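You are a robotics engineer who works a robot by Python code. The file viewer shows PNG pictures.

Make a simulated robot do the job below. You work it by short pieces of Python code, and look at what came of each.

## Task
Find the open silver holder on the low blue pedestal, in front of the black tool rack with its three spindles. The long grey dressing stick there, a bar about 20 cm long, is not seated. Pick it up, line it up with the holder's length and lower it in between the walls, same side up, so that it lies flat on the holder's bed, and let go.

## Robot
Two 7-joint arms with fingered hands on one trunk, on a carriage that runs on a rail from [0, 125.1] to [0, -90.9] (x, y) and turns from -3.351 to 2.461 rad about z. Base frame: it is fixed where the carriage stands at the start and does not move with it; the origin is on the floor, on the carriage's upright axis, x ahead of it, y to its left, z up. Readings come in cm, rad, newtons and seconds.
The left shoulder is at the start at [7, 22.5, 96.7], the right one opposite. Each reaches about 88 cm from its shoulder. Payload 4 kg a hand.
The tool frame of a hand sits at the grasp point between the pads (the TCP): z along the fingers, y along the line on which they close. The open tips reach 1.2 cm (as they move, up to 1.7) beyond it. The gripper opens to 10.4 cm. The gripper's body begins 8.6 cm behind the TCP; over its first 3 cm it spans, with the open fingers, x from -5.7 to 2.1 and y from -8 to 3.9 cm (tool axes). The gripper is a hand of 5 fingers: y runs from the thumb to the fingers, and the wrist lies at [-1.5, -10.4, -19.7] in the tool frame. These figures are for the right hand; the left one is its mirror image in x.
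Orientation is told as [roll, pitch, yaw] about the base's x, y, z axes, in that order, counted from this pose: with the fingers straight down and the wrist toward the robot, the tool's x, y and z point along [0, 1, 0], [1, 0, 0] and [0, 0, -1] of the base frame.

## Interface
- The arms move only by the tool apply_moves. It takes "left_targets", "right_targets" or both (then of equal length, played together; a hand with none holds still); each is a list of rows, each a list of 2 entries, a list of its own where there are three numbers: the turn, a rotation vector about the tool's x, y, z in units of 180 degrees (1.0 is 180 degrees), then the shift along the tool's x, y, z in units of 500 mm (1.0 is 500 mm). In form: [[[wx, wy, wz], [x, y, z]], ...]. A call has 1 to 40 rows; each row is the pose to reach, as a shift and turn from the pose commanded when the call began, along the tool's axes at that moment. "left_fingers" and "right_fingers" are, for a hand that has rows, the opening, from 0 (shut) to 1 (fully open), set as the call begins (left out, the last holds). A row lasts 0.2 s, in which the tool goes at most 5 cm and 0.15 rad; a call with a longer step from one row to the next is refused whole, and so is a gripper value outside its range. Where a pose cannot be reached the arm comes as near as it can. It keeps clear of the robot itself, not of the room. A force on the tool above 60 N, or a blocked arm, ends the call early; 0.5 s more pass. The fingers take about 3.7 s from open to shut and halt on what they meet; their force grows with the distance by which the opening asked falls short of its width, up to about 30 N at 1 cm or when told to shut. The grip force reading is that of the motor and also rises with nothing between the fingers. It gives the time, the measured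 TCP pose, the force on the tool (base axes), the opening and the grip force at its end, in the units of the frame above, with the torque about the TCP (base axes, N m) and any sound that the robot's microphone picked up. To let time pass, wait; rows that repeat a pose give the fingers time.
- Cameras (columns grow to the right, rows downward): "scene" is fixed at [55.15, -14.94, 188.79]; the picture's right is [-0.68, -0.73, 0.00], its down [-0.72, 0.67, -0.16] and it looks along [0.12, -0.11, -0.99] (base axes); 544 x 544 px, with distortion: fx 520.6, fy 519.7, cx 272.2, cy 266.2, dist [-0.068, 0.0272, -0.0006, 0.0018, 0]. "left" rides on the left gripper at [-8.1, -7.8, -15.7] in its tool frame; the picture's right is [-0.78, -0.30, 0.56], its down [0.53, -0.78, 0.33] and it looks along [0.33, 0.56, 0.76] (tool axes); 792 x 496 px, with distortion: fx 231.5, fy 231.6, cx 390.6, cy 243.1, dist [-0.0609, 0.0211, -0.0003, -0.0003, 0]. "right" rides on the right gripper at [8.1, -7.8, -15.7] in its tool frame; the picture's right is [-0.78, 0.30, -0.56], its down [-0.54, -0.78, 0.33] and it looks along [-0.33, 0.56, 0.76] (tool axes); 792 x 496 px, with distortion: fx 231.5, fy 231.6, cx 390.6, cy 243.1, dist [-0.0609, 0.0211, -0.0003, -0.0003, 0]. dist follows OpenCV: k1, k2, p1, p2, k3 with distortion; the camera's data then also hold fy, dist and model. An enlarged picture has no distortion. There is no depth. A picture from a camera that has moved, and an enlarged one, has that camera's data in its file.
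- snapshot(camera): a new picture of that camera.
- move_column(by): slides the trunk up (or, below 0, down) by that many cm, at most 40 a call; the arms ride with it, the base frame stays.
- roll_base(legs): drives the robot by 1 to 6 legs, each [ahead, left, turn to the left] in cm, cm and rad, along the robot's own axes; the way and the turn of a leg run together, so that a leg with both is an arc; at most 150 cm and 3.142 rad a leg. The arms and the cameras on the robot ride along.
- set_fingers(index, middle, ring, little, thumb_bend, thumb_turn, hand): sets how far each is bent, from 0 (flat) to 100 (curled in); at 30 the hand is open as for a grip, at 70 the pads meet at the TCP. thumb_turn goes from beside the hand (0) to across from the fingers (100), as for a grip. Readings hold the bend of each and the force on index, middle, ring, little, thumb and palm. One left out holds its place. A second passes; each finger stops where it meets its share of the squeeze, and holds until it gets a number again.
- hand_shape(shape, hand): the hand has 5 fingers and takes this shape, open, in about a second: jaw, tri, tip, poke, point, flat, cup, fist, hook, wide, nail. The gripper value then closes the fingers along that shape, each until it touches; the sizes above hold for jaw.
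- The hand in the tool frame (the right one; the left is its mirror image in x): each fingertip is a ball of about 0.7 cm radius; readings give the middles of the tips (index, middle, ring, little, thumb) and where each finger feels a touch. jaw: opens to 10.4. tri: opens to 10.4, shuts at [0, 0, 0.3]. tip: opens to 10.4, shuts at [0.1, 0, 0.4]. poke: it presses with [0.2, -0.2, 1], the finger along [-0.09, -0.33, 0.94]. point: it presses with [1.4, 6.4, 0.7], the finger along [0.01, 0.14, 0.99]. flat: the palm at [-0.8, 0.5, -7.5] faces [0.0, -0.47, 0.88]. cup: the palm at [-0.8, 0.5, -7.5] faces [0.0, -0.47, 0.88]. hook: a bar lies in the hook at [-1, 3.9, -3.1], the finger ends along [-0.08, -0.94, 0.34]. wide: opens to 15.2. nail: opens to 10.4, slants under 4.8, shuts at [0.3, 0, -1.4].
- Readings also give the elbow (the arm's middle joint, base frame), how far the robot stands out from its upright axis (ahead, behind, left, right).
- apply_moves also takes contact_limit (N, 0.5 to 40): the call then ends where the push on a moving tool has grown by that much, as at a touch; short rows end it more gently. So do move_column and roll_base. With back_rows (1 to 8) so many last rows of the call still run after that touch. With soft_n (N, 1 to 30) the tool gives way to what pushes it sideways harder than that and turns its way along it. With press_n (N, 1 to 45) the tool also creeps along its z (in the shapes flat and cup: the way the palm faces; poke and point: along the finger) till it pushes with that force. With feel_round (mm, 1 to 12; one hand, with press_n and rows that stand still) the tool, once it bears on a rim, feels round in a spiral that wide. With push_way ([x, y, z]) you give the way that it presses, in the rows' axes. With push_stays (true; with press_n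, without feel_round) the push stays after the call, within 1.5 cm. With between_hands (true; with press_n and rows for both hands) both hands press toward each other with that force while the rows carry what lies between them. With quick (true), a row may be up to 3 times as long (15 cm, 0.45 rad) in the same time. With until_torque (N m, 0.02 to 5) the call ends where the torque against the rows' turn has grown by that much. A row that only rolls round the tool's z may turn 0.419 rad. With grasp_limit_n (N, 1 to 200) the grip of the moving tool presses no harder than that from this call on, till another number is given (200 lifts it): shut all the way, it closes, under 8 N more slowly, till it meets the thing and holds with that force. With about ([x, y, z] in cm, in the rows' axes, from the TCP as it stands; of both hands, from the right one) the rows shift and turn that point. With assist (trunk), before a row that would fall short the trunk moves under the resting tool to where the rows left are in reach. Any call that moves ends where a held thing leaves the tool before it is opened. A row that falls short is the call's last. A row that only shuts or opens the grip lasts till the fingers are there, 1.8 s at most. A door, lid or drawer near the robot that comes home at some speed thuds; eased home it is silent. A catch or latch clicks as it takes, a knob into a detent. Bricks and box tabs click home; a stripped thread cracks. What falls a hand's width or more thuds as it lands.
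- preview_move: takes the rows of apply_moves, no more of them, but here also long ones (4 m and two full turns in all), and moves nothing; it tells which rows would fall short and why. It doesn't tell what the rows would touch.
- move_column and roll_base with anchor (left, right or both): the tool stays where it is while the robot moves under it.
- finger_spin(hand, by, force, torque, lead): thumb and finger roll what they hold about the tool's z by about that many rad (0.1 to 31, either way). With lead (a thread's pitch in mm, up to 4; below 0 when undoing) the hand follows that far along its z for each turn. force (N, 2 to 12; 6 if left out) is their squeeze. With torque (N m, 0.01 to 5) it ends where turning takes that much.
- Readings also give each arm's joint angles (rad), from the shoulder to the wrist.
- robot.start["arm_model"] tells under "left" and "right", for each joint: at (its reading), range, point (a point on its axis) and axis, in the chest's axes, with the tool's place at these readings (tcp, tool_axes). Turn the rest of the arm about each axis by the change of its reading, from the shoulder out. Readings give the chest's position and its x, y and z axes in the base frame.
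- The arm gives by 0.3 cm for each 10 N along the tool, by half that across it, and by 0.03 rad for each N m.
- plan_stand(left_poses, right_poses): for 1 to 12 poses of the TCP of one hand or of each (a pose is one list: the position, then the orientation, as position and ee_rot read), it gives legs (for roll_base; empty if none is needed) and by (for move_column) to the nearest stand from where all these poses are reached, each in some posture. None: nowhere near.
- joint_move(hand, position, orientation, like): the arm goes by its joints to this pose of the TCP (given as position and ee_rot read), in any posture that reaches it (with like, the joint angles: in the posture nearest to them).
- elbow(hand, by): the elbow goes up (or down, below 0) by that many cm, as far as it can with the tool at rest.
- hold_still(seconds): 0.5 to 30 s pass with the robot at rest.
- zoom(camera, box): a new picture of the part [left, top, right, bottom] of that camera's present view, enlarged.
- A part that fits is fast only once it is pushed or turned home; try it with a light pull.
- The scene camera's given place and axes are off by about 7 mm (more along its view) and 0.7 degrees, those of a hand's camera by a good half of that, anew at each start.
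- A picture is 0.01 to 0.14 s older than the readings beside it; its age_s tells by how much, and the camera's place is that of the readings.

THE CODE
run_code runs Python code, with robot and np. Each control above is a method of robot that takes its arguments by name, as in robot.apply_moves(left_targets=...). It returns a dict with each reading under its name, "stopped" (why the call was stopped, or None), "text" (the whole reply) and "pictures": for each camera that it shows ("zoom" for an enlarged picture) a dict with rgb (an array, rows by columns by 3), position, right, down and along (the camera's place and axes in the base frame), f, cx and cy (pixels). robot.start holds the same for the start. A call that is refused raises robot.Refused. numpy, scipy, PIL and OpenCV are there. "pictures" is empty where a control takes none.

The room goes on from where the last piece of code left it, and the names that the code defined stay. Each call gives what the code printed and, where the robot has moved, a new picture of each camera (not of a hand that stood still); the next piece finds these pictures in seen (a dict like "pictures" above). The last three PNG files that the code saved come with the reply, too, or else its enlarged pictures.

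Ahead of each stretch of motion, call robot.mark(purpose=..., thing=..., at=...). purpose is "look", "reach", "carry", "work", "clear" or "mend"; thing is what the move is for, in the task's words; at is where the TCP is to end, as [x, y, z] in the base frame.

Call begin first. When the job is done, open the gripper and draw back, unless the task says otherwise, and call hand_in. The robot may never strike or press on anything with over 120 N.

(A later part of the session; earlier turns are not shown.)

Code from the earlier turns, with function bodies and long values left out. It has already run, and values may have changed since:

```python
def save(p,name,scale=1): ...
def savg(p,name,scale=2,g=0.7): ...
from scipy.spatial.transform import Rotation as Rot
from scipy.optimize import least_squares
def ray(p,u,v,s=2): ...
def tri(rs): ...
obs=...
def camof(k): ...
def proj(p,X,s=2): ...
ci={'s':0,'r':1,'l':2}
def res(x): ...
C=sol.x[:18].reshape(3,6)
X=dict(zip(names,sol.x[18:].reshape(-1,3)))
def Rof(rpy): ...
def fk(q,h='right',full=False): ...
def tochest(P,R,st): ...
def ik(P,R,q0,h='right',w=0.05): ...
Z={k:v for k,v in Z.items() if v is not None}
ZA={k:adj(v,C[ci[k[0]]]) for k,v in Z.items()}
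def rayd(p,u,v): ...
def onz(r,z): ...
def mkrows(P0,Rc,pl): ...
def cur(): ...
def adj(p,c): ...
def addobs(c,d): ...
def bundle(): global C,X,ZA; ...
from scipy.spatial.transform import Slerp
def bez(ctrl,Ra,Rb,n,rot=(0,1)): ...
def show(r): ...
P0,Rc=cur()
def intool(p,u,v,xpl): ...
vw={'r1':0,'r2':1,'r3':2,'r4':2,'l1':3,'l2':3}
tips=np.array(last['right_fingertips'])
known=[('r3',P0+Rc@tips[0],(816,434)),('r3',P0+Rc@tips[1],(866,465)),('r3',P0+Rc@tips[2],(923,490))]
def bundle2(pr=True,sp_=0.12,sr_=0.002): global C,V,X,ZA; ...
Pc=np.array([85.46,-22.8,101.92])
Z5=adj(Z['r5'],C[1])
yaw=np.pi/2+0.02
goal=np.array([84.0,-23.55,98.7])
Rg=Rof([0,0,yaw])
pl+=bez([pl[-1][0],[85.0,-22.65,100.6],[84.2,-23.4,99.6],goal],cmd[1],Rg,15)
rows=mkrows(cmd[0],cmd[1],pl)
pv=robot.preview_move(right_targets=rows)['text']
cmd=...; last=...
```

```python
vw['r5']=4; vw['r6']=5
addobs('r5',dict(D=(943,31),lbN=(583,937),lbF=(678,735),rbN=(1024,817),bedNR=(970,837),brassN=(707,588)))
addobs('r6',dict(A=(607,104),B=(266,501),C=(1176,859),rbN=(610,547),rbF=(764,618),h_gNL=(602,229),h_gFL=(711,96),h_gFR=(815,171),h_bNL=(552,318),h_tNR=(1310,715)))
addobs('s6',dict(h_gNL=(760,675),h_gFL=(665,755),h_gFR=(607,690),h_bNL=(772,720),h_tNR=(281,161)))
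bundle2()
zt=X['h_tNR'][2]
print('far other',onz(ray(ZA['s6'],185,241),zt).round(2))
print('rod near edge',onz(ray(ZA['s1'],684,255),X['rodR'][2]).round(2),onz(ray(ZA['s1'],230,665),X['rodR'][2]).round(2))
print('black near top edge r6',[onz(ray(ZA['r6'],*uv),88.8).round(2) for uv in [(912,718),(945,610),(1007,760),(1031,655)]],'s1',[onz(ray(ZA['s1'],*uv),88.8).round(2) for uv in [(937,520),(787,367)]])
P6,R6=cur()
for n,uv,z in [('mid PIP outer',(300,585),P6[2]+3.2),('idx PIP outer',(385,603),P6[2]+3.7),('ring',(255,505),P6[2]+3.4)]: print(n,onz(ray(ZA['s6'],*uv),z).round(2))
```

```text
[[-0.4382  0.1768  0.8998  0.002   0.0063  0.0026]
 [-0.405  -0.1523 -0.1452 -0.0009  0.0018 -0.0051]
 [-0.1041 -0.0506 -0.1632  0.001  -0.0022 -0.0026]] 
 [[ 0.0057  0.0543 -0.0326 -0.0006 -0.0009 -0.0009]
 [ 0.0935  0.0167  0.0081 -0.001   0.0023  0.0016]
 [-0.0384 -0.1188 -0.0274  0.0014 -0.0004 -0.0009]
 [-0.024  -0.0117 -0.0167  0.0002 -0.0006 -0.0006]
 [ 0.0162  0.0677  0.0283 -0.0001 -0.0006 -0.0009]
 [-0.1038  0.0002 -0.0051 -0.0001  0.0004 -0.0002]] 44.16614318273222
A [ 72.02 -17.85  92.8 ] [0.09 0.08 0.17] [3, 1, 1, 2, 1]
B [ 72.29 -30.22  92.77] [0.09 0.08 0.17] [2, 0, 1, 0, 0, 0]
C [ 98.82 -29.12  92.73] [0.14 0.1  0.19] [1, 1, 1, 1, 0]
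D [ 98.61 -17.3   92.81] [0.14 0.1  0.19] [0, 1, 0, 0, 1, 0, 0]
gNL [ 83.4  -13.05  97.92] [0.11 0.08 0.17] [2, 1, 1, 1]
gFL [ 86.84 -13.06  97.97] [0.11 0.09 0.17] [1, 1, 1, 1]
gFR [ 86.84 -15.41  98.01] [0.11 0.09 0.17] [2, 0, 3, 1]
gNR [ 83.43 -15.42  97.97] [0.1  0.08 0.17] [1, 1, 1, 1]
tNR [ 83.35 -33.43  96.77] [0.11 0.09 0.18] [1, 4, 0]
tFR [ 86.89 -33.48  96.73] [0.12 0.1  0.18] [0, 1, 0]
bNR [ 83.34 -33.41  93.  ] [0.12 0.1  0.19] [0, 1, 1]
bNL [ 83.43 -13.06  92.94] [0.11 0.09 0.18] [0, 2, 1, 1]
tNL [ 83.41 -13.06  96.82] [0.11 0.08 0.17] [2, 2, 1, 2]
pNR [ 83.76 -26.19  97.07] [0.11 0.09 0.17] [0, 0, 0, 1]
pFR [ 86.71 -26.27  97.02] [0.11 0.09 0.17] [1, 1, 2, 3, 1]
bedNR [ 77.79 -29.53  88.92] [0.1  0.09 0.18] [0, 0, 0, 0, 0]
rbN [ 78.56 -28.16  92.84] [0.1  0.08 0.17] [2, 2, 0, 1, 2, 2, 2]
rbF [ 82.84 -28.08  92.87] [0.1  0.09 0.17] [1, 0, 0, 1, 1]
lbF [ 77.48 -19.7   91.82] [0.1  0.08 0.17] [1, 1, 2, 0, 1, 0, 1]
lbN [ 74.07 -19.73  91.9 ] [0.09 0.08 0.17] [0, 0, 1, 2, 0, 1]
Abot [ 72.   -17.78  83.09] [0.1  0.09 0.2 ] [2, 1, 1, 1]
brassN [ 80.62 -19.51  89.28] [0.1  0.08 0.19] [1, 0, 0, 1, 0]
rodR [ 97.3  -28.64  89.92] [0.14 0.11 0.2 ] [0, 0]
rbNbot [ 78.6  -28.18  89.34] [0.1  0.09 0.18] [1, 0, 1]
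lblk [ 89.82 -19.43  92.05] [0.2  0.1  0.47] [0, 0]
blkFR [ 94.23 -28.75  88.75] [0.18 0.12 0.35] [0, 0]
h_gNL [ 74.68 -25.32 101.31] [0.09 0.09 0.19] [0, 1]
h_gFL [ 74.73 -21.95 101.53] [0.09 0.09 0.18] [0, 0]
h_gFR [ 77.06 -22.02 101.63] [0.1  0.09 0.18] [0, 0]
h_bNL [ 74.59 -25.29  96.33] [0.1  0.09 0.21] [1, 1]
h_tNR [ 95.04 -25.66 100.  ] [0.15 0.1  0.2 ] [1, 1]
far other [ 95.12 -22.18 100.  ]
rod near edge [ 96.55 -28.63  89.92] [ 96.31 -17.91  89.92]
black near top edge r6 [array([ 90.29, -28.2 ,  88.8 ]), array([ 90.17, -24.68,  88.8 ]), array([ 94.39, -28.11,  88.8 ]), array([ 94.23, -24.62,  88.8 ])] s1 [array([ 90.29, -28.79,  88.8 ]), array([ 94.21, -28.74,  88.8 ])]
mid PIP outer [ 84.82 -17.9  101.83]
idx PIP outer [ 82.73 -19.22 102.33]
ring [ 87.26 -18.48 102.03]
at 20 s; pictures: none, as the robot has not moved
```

```python
for n,a,b in [('thumb IP',(942,552),(590,428)),('idx PIP',(1049,246),(415,598)),('idx DIP',(986,308),(447,597))]:
    x,e=tri([ray(ZA['r6'],*a),ray(ZA['s6'],*b)]); print(n,(R6.T@(x-P6)).round(2),e)
o,d=ray(ZA['r6'],1100,365); o=R6.T@(o-P6); d=R6.T@d; print('ring DIP',[(o+d*(xp-o[0])/d[0]).round(2) for xp in (-1.7,-1.9)])
print('left far block near corner',onz(ray(ZA['s6'],310,608),92.0).round(2))
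Z['s7']=robot.zoom(camera='scene',box=[145,155,230,240])['pictures']['zoom']; savg(Z['s7'],'s7.png',2,0.7)
```

```text
thumb IP [ 0.7  -3.32 -1.52] [0.02, 0.02]
idx PIP [ 1.45  3.56 -3.12] [0.05, 0.05]
idx DIP [ 1.32  2.75 -0.84] [0.05, 0.05]
ring DIP [array([-1.7 ,  2.65, -1.76]), array([-1.9 ,  2.86, -1.49])]
left far block near corner [ 87.44 -18.03  92.  ]
at 20 s; pictures: s7.png
```

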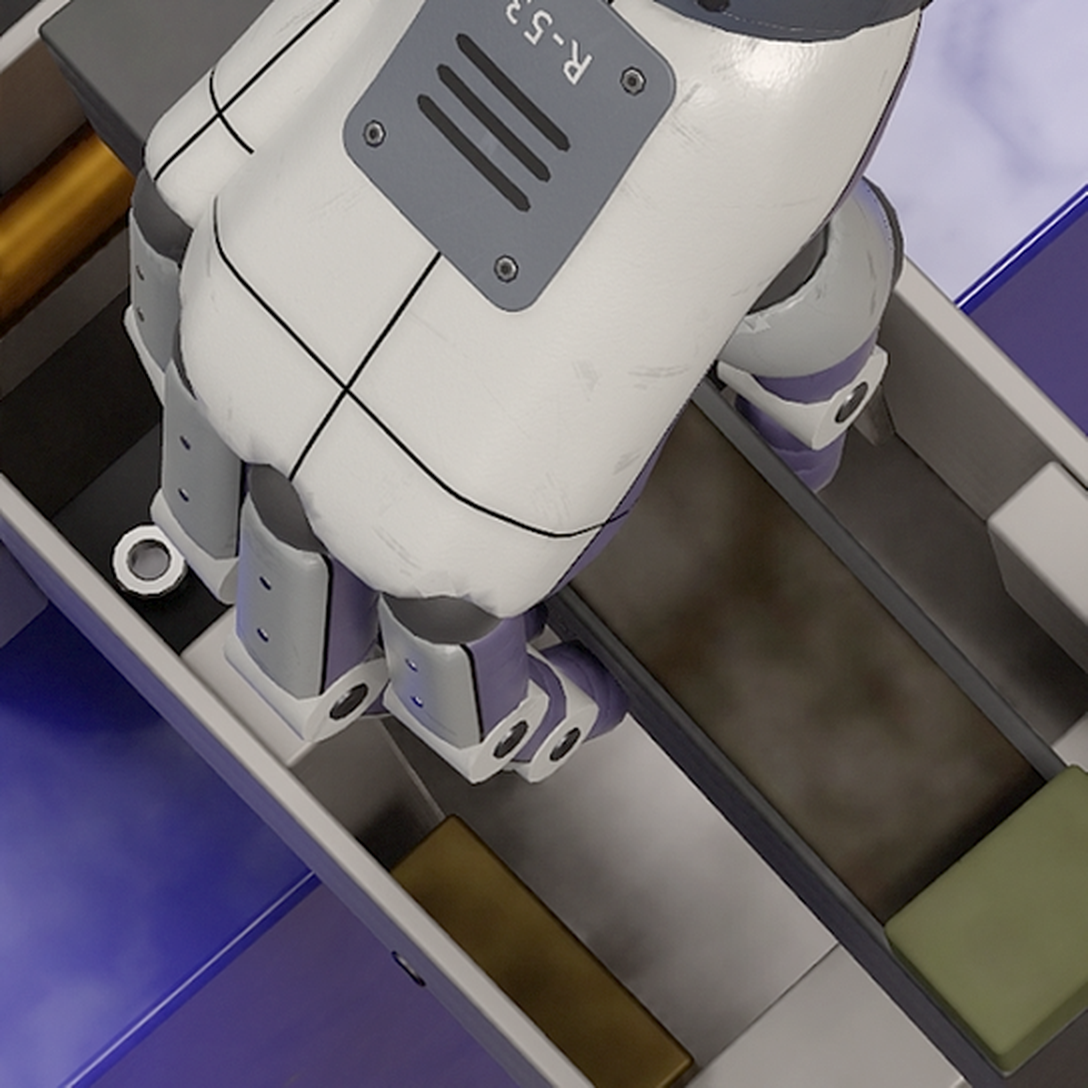

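```python
Rg=Rof([-0.009,0,yaw+0.032])
xy=np.array([84.0,-23.68])
zs=[98.3,97.8,97.3,96.8,96.3,95.8,95.3,94.8,94.3,93.8,93.3,92.85,92.45,92.1,91.85,91.65,91.5,91.38,91.26,91.14,91.02,90.9,90.8,90.7]
sl=Slerp([0,1],Rot.from_matrix([cmd[1],Rg])); pl=[]
for i,z in enumerate(zs):
    s=min(1,(i+1)/6); pl.append((np.r_[cmd[0][:2]*(1-s)+xy*s,z],sl(s).as_matrix()))
robot.mark(purpose="carry",thing="long grey dressing stick",at=[84.0,-23.68,91.15])
last=robot.apply_moves(right_targets=mkrows(cmd[0],cmd[1],pl),contact_limit=7); show(last)
Z['r8']=robot.zoom(camera='right',box=[180,130,500,440])['pictures']['zoom']; savg(Z['r8'],'r8.png',2,0.6)
Z['s8']=robot.zoom(camera='scene',box=[120,120,290,290])['pictures']['zoom']; savg(Z['s8'],'s8.png',2,0.7)
```

```text
stopped stopped in row 23 (right hand): the force on the tool changed by as much as was asked; the commanded pose now lies on the row's line, as far along as the tool got
clock 25.1
right_position [83.9, -23.83, 91.44]
right_ee_rot [-0.007, 0.007, 1.625]
right_ft_force [-0.8, 1.1, -6.3]
right_torque [0.02, 0.0, 0.0]
right_grip_width 2.21
right_grasp_force 30.7
right_shape jaw
right_bend [61.0, 61.0, 61.0, 63.0, 56.0, 100.0]
right_finger forces [15.9, 9.3, 3.6, 1.6, 29.8, 0.0]
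right_fingertips [[0.73, 1.94, 0.37], [-1.14, 1.89, 0.3], [-2.62, 1.94, -0.04], [-4.21, 1.84, -1.23], [0.14, -2.5, 0.25]]
right_touch [[0.71, 1.5, 0.37], [-1.07, 1.52, 0.37], [-2.7, 1.36, 0.0], [-4.19, 1.26, -1.17], [0.12, -2.07, 0.27]]
right_joint angles [0.705, 1.468, -0.607, 0.782, 2.056, -1.389, -1.309]
right_elbow [55.37, -43.81, 111.36]
chest position [0.11, -28.19, 113.59]
['stopped', 'text', 'clock', "right joints allow a turn about the tool's z of", 'trunk travel left (down, up)', 'robot x, y, heading', 'stands out', 'chest position', 'chest axes', 'stopped in row 23 (right hand)', 'pictures']
at 25 s; pictures: scene, right, r8.png, s8.png
```

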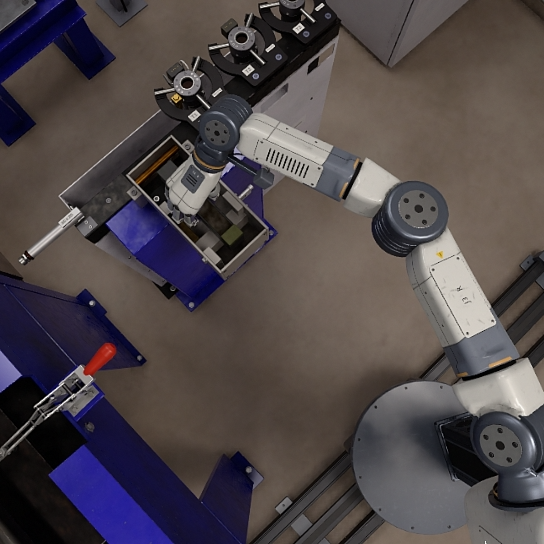

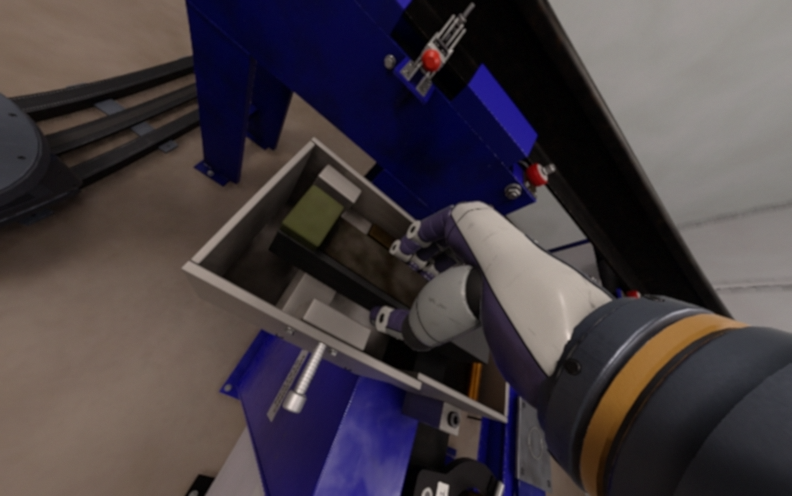

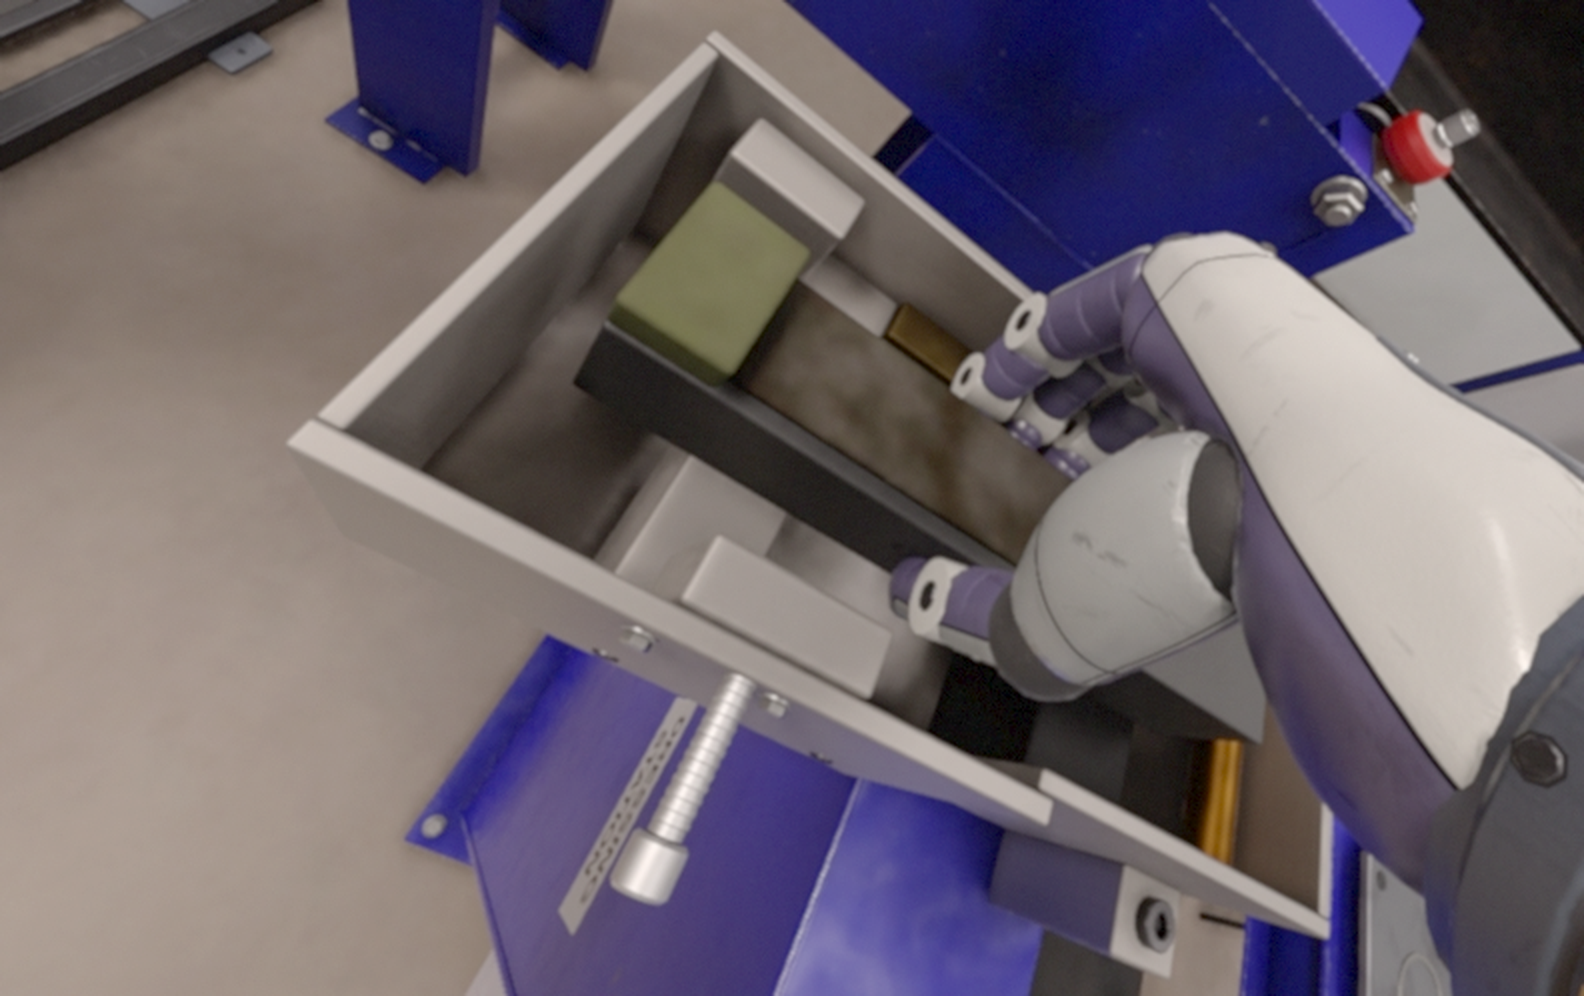

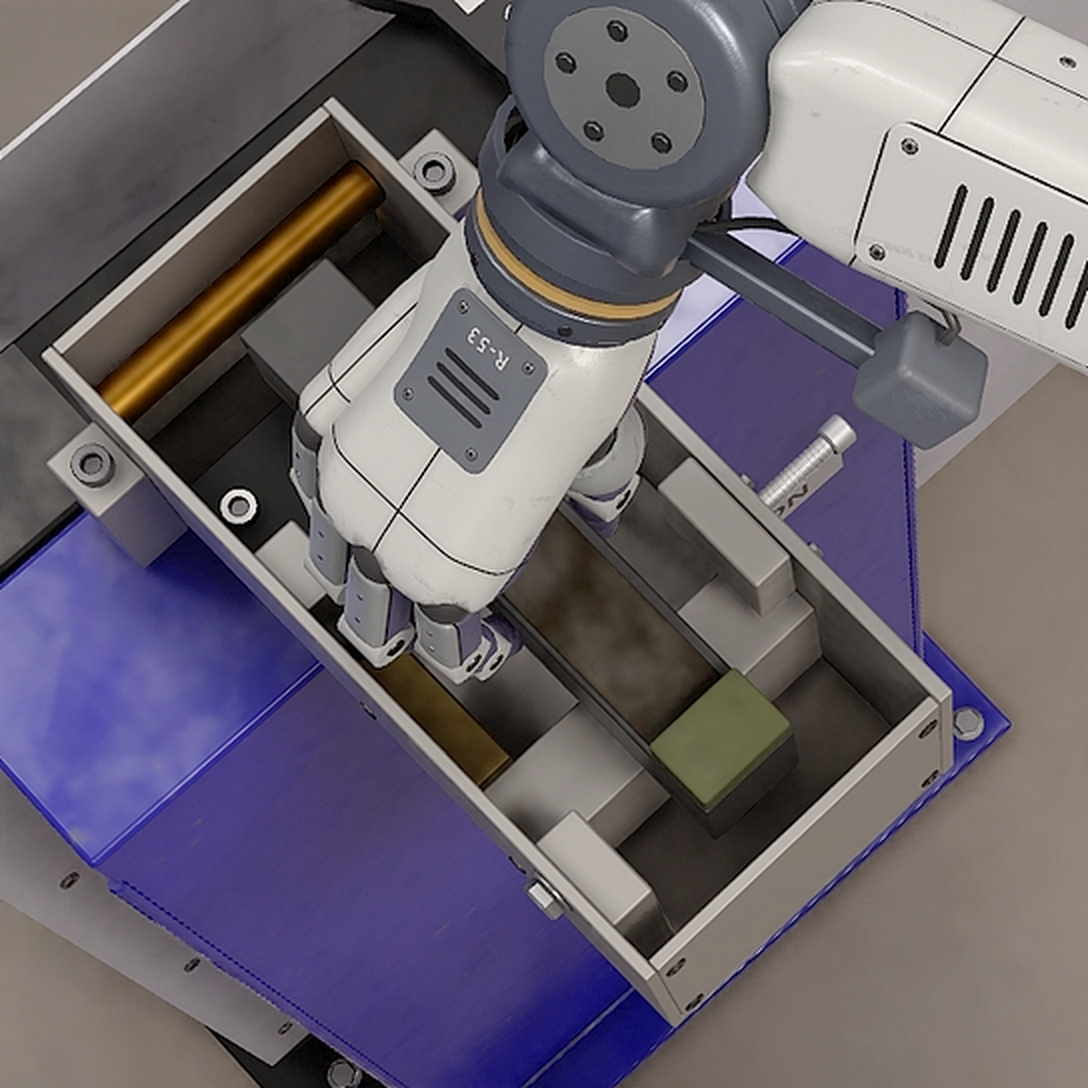

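```python
vw['r8']=6
addobs('r8',dict(A=(714,31),B=(288,443),C=(1328,939),rbN=(719,536),rbF=(892,634),k_gNL=(618,299),k_gFL=(717,181),k_gFR=(811,249),k_bNL=(573,381),k_tNR=(1260,742)))
addobs('s8',dict(k_gNL=(791,728),k_gFL=(705,805),k_gFR=(650,743),k_bNL=(799,766),k_tNR=(326,258)))
import io,contextlib
with contextlib.redirect_stdout(io.StringIO()): bundle2()
for k in X:
    if k.startswith('k_') or k in('A','B','C','D','bedNR','blkFR','gNL','tNR','bNL'): print(k,X[k].round(2))
print('far other',onz(ray(ZA['s8'],240,333),X['k_tNR'][2]).round(2))
```

```text
A [ 72.   -17.84  92.87]
B [ 72.27 -30.2   92.83]
C [ 98.79 -29.11  92.8 ]
D [ 98.57 -17.3   92.87]
gNL [ 83.38 -13.05  97.97]
tNR [ 83.32 -33.41  96.83]
bNL [ 83.41 -13.06  93.  ]
bedNR [ 77.77 -29.52  88.98]
blkFR [ 94.19 -28.74  88.81]
k_gNL [ 74.5  -25.8   94.05]
k_gFL [ 74.46 -22.43  94.22]
k_gFR [ 76.8  -22.49  94.45]
k_bNL [ 74.46 -25.79  88.98]
k_tNR [ 94.93 -25.5   93.  ]
far other [ 94.95 -22.08  93.  ]
at 25 s; pictures: none, as the robot has not moved
```

```python
last=robot.apply_moves(right_targets=[[[0,0,0],[0,0,0.1/50]],[[0,0,0],[0,0,0.2/50]]]); show(last)
if last['right_ft_force'][2]>-4:
    P0,Rc=cur()
    end=np.array([76.0,-27.0,110.0])
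    robot.mark(purpose="clear",thing="long grey dressing stick",at=list(map(float,end)))
    last=robot.apply_moves(right_targets=[[[0,0,0],[0,0,0]]],right_fingers=0.46); show(last)
    if not last['stopped'] and max(last['right_finger forces'])<1.0:
        P0,Rc=cur()
        pl=[(P0+[0,-0.1,0.6],Rc),(P0+[0,-0.2,1.6],Rc),(P0+[0,-0.2,3.0],Rc),(P0+[0,-0.2,4.8],Rc)]
        pl+=bez([pl[-1][0],P0+[0,-0.3,14],end],Rc,Rc,7)
        rows=mkrows(P0,Rc,pl); pv=robot.preview_move(right_targets=rows)['text']; print(pv)
        if pv.startswith('every row'):
            last=robot.apply_moves(right_targets=rows); show(last)
Z['r9']=robot.zoom(camera='right',box=[220,260,520,490])['pictures']['zoom']; savg(Z['r9'],'r9.png',2,0.6)
Z['s9']=robot.zoom(camera='scene',box=[120,120,290,290])['pictures']['zoom']; savg(Z['s9'],'s9.png',2,0.7)
```

```text
stopped None
clock 25.7
right_position [83.92, -23.82, 91.41]
right_ee_rot [-0.009, 0.007, 1.621]
right_ft_force [0.9, -0.8, -3.2]
right_torque [-0.09, -0.01, -0.01]
right_grip_width 2.21
right_grasp_force 30.1
right_shape jaw
right_bend [61.0, 61.0, 61.0, 63.0, 56.0, 100.0]
right_finger forces [15.6, 9.2, 3.5, 1.6, 30.6, 0.1]
right_fingertips [[0.73, 1.94, 0.37], [-1.14, 1.89, 0.3], [-2.62, 1.94, -0.04], [-4.21, 1.84, -1.23], [0.14, -2.5, 0.25]]
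right_touch [[0.71, 1.49, 0.41], [-1.05, 1.51, 0.26], [-2.7, 1.35, -0.03], [-4.24, 1.38, -1.18], [0.13, -2.08, 0.27]]
right_joint angles [0.705, 1.466, -0.606, 0.78, 2.054, -1.388, -1.309]
right_elbow [55.1, -43.91, 111.22]
chest position [-0.01, -28.21, 113.53]
['stopped', 'text', 'clock', "right joints allow a turn about the tool's z of", 'trunk travel left (down, up)', 'robot x, y, heading', 'stands out', 'chest position', 'chest axes', 'pictures']
stopped None
clock 28.5
right_position [84.21, -23.67, 91.37]
right_ee_rot [-0.008, 0.005, 1.621]
right_ft_force [0.2, -0.5, 0.3]
right_mean force [0.08, -0.19, -1.11]
right_torque [0.03, 0.02, -0.03]
right_grip_width 4.78
right_grasp_force 0.1
right_shape jaw
right_bend [51.0, 52.0, 51.0, 52.0, 51.0, 100.0]
right_finger forces [0.0, 0.0, 0.0, 0.1, 0.0, 0.0]
right_fingertips [[0.57, 3.14, 0.42], [-1.12, 3.1, 0.42], [-2.7, 3.23, 0.16], [-4.21, 3.28, -1.3], [-0.03, -3.22, 0.28]]
right_joint angles [0.726, 1.45, -0.6, 0.757, 2.032, -1.403, -1.316]
right_elbow [55.2, -43.65, 110.85]
chest position [-0.05, -28.2, 113.53]
['stopped', 'text', 'clock', "right joints allow a turn about the tool's z of", 'trunk travel left (down, up)', 'robot x, y, heading', 'stands out', 'chest position', 'chest axes', 'pictures']
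every row is in reach
right fingertips at the last pose, as now bent (base frame): [[75.0, -24.1, 109.3], [76.7, -24.0, 109.3], [78.3, -23.8, 109.7], [79.8, -23.7, 111.1], [76.0, -30.4, 109.4]]
stopped None
clock 31.3
right_position [75.68, -27.27, 109.7]
right_ee_rot [-0.005, 0.003, 1.623]
right_ft_force [0.2, 1.1, -0.4]
right_torque [-0.02, 0.0, 0.01]
right_grip_width 4.78
right_grasp_force 0.0
right_shape jaw
right_bend [51.0, 52.0, 51.0, 52.0, 51.0, 100.0]
right_finger forces [0.0, 0.0, 0.0, 0.0, 0.1, 0.1]
right_fingertips [[0.57, 3.14, 0.42], [-1.12, 3.1, 0.42], [-2.7, 3.23, 0.16], [-4.21, 3.28, -1.3], [-0.03, -3.22, 0.28]]
right_joint angles [0.96, 1.801, -0.651, 1.189, 2.129, -1.569, -0.979]
right_elbow [50.91, -51.35, 118.46]
chest position [-0.04, -28.2, 113.52]
['stopped', 'text', 'clock', "right joints allow a turn about the tool's z of", 'trunk travel left (down, up)', 'robot x, y, heading', 'stands out', 'chest position', 'chest axes', 'pictures']
at 31 s; pictures: scene, right, r9.png, s9.png
```

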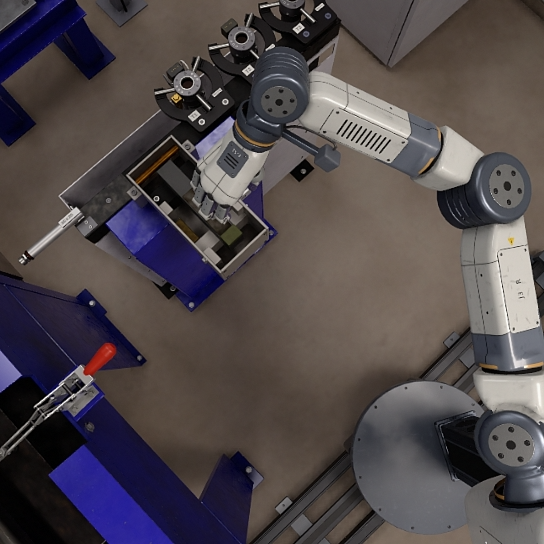

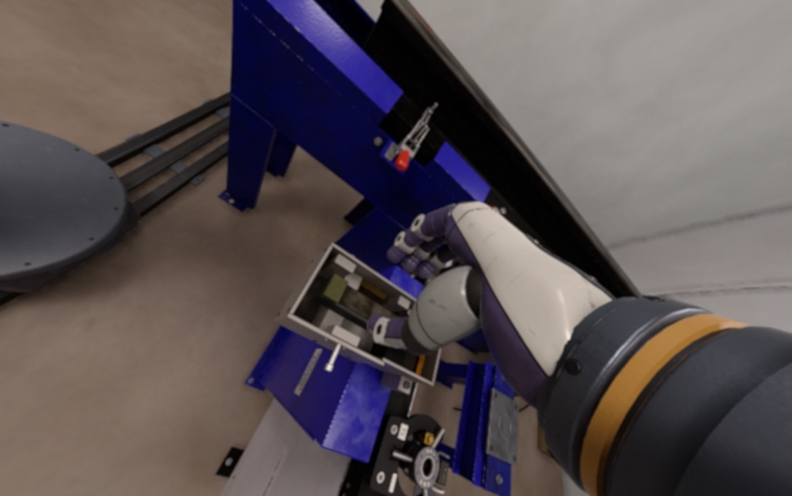

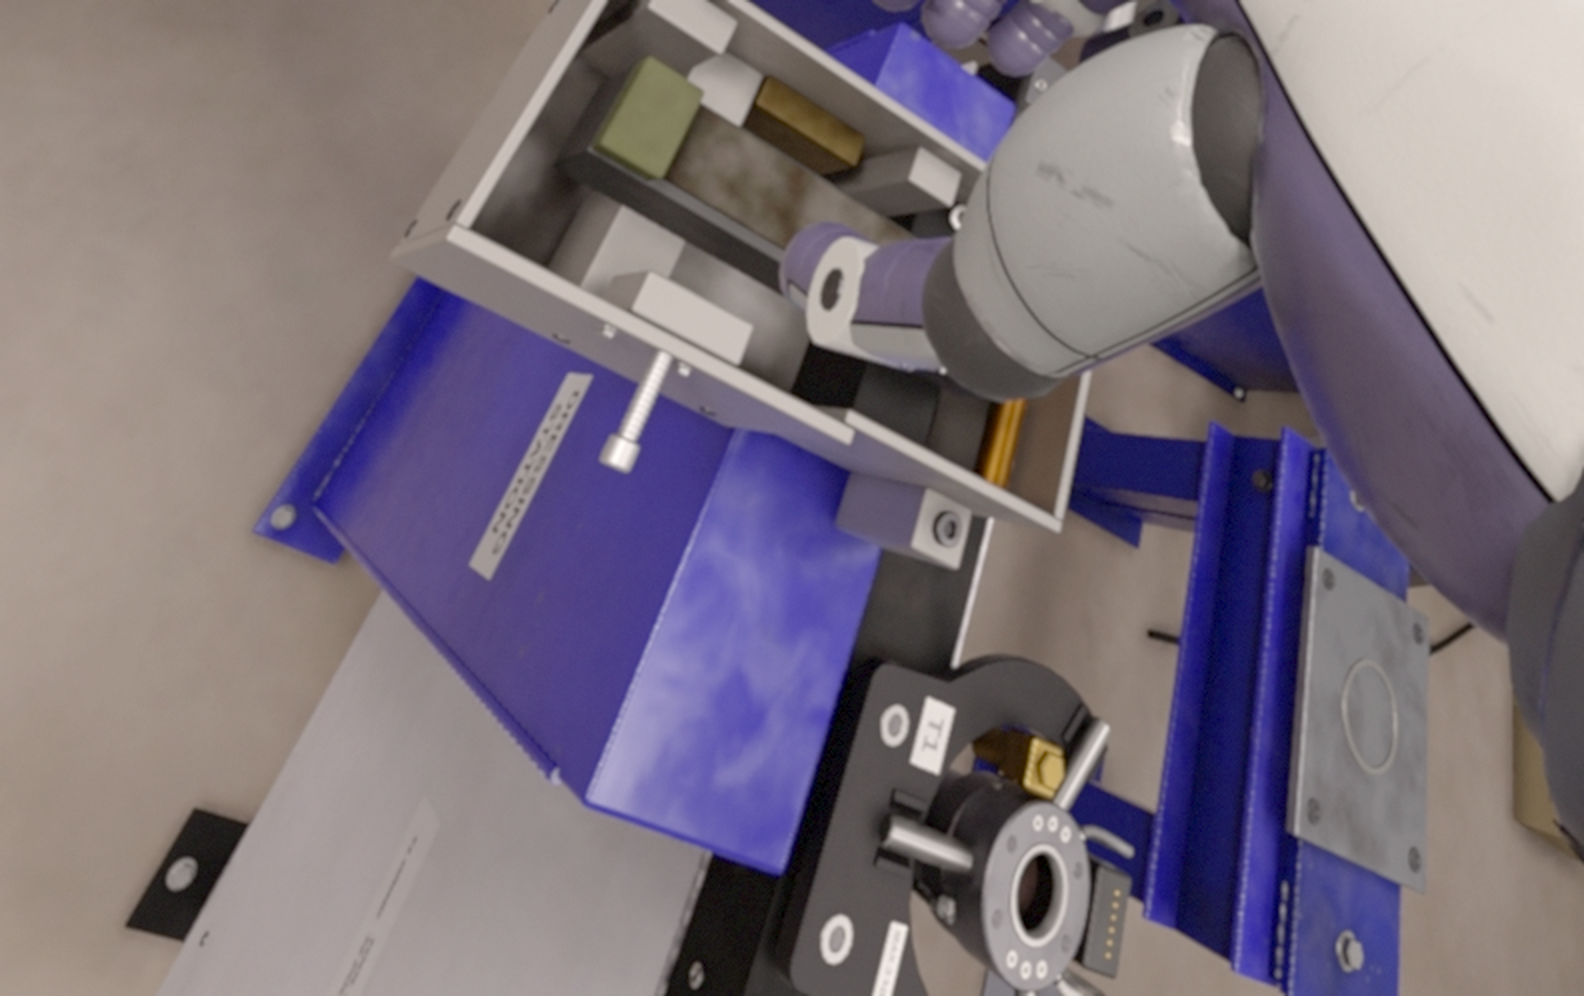

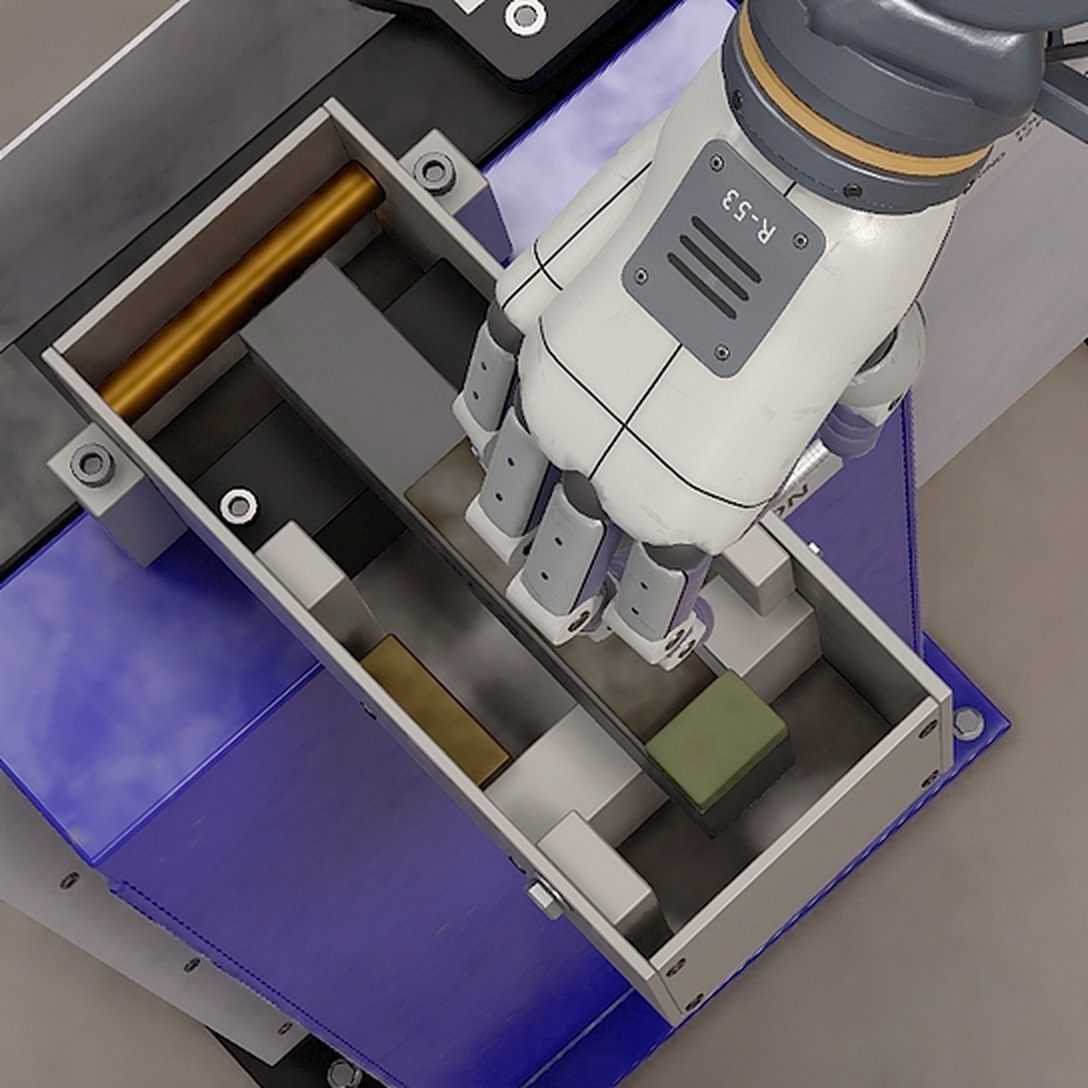

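Request:
hand_in()

```text
Handed in.
```

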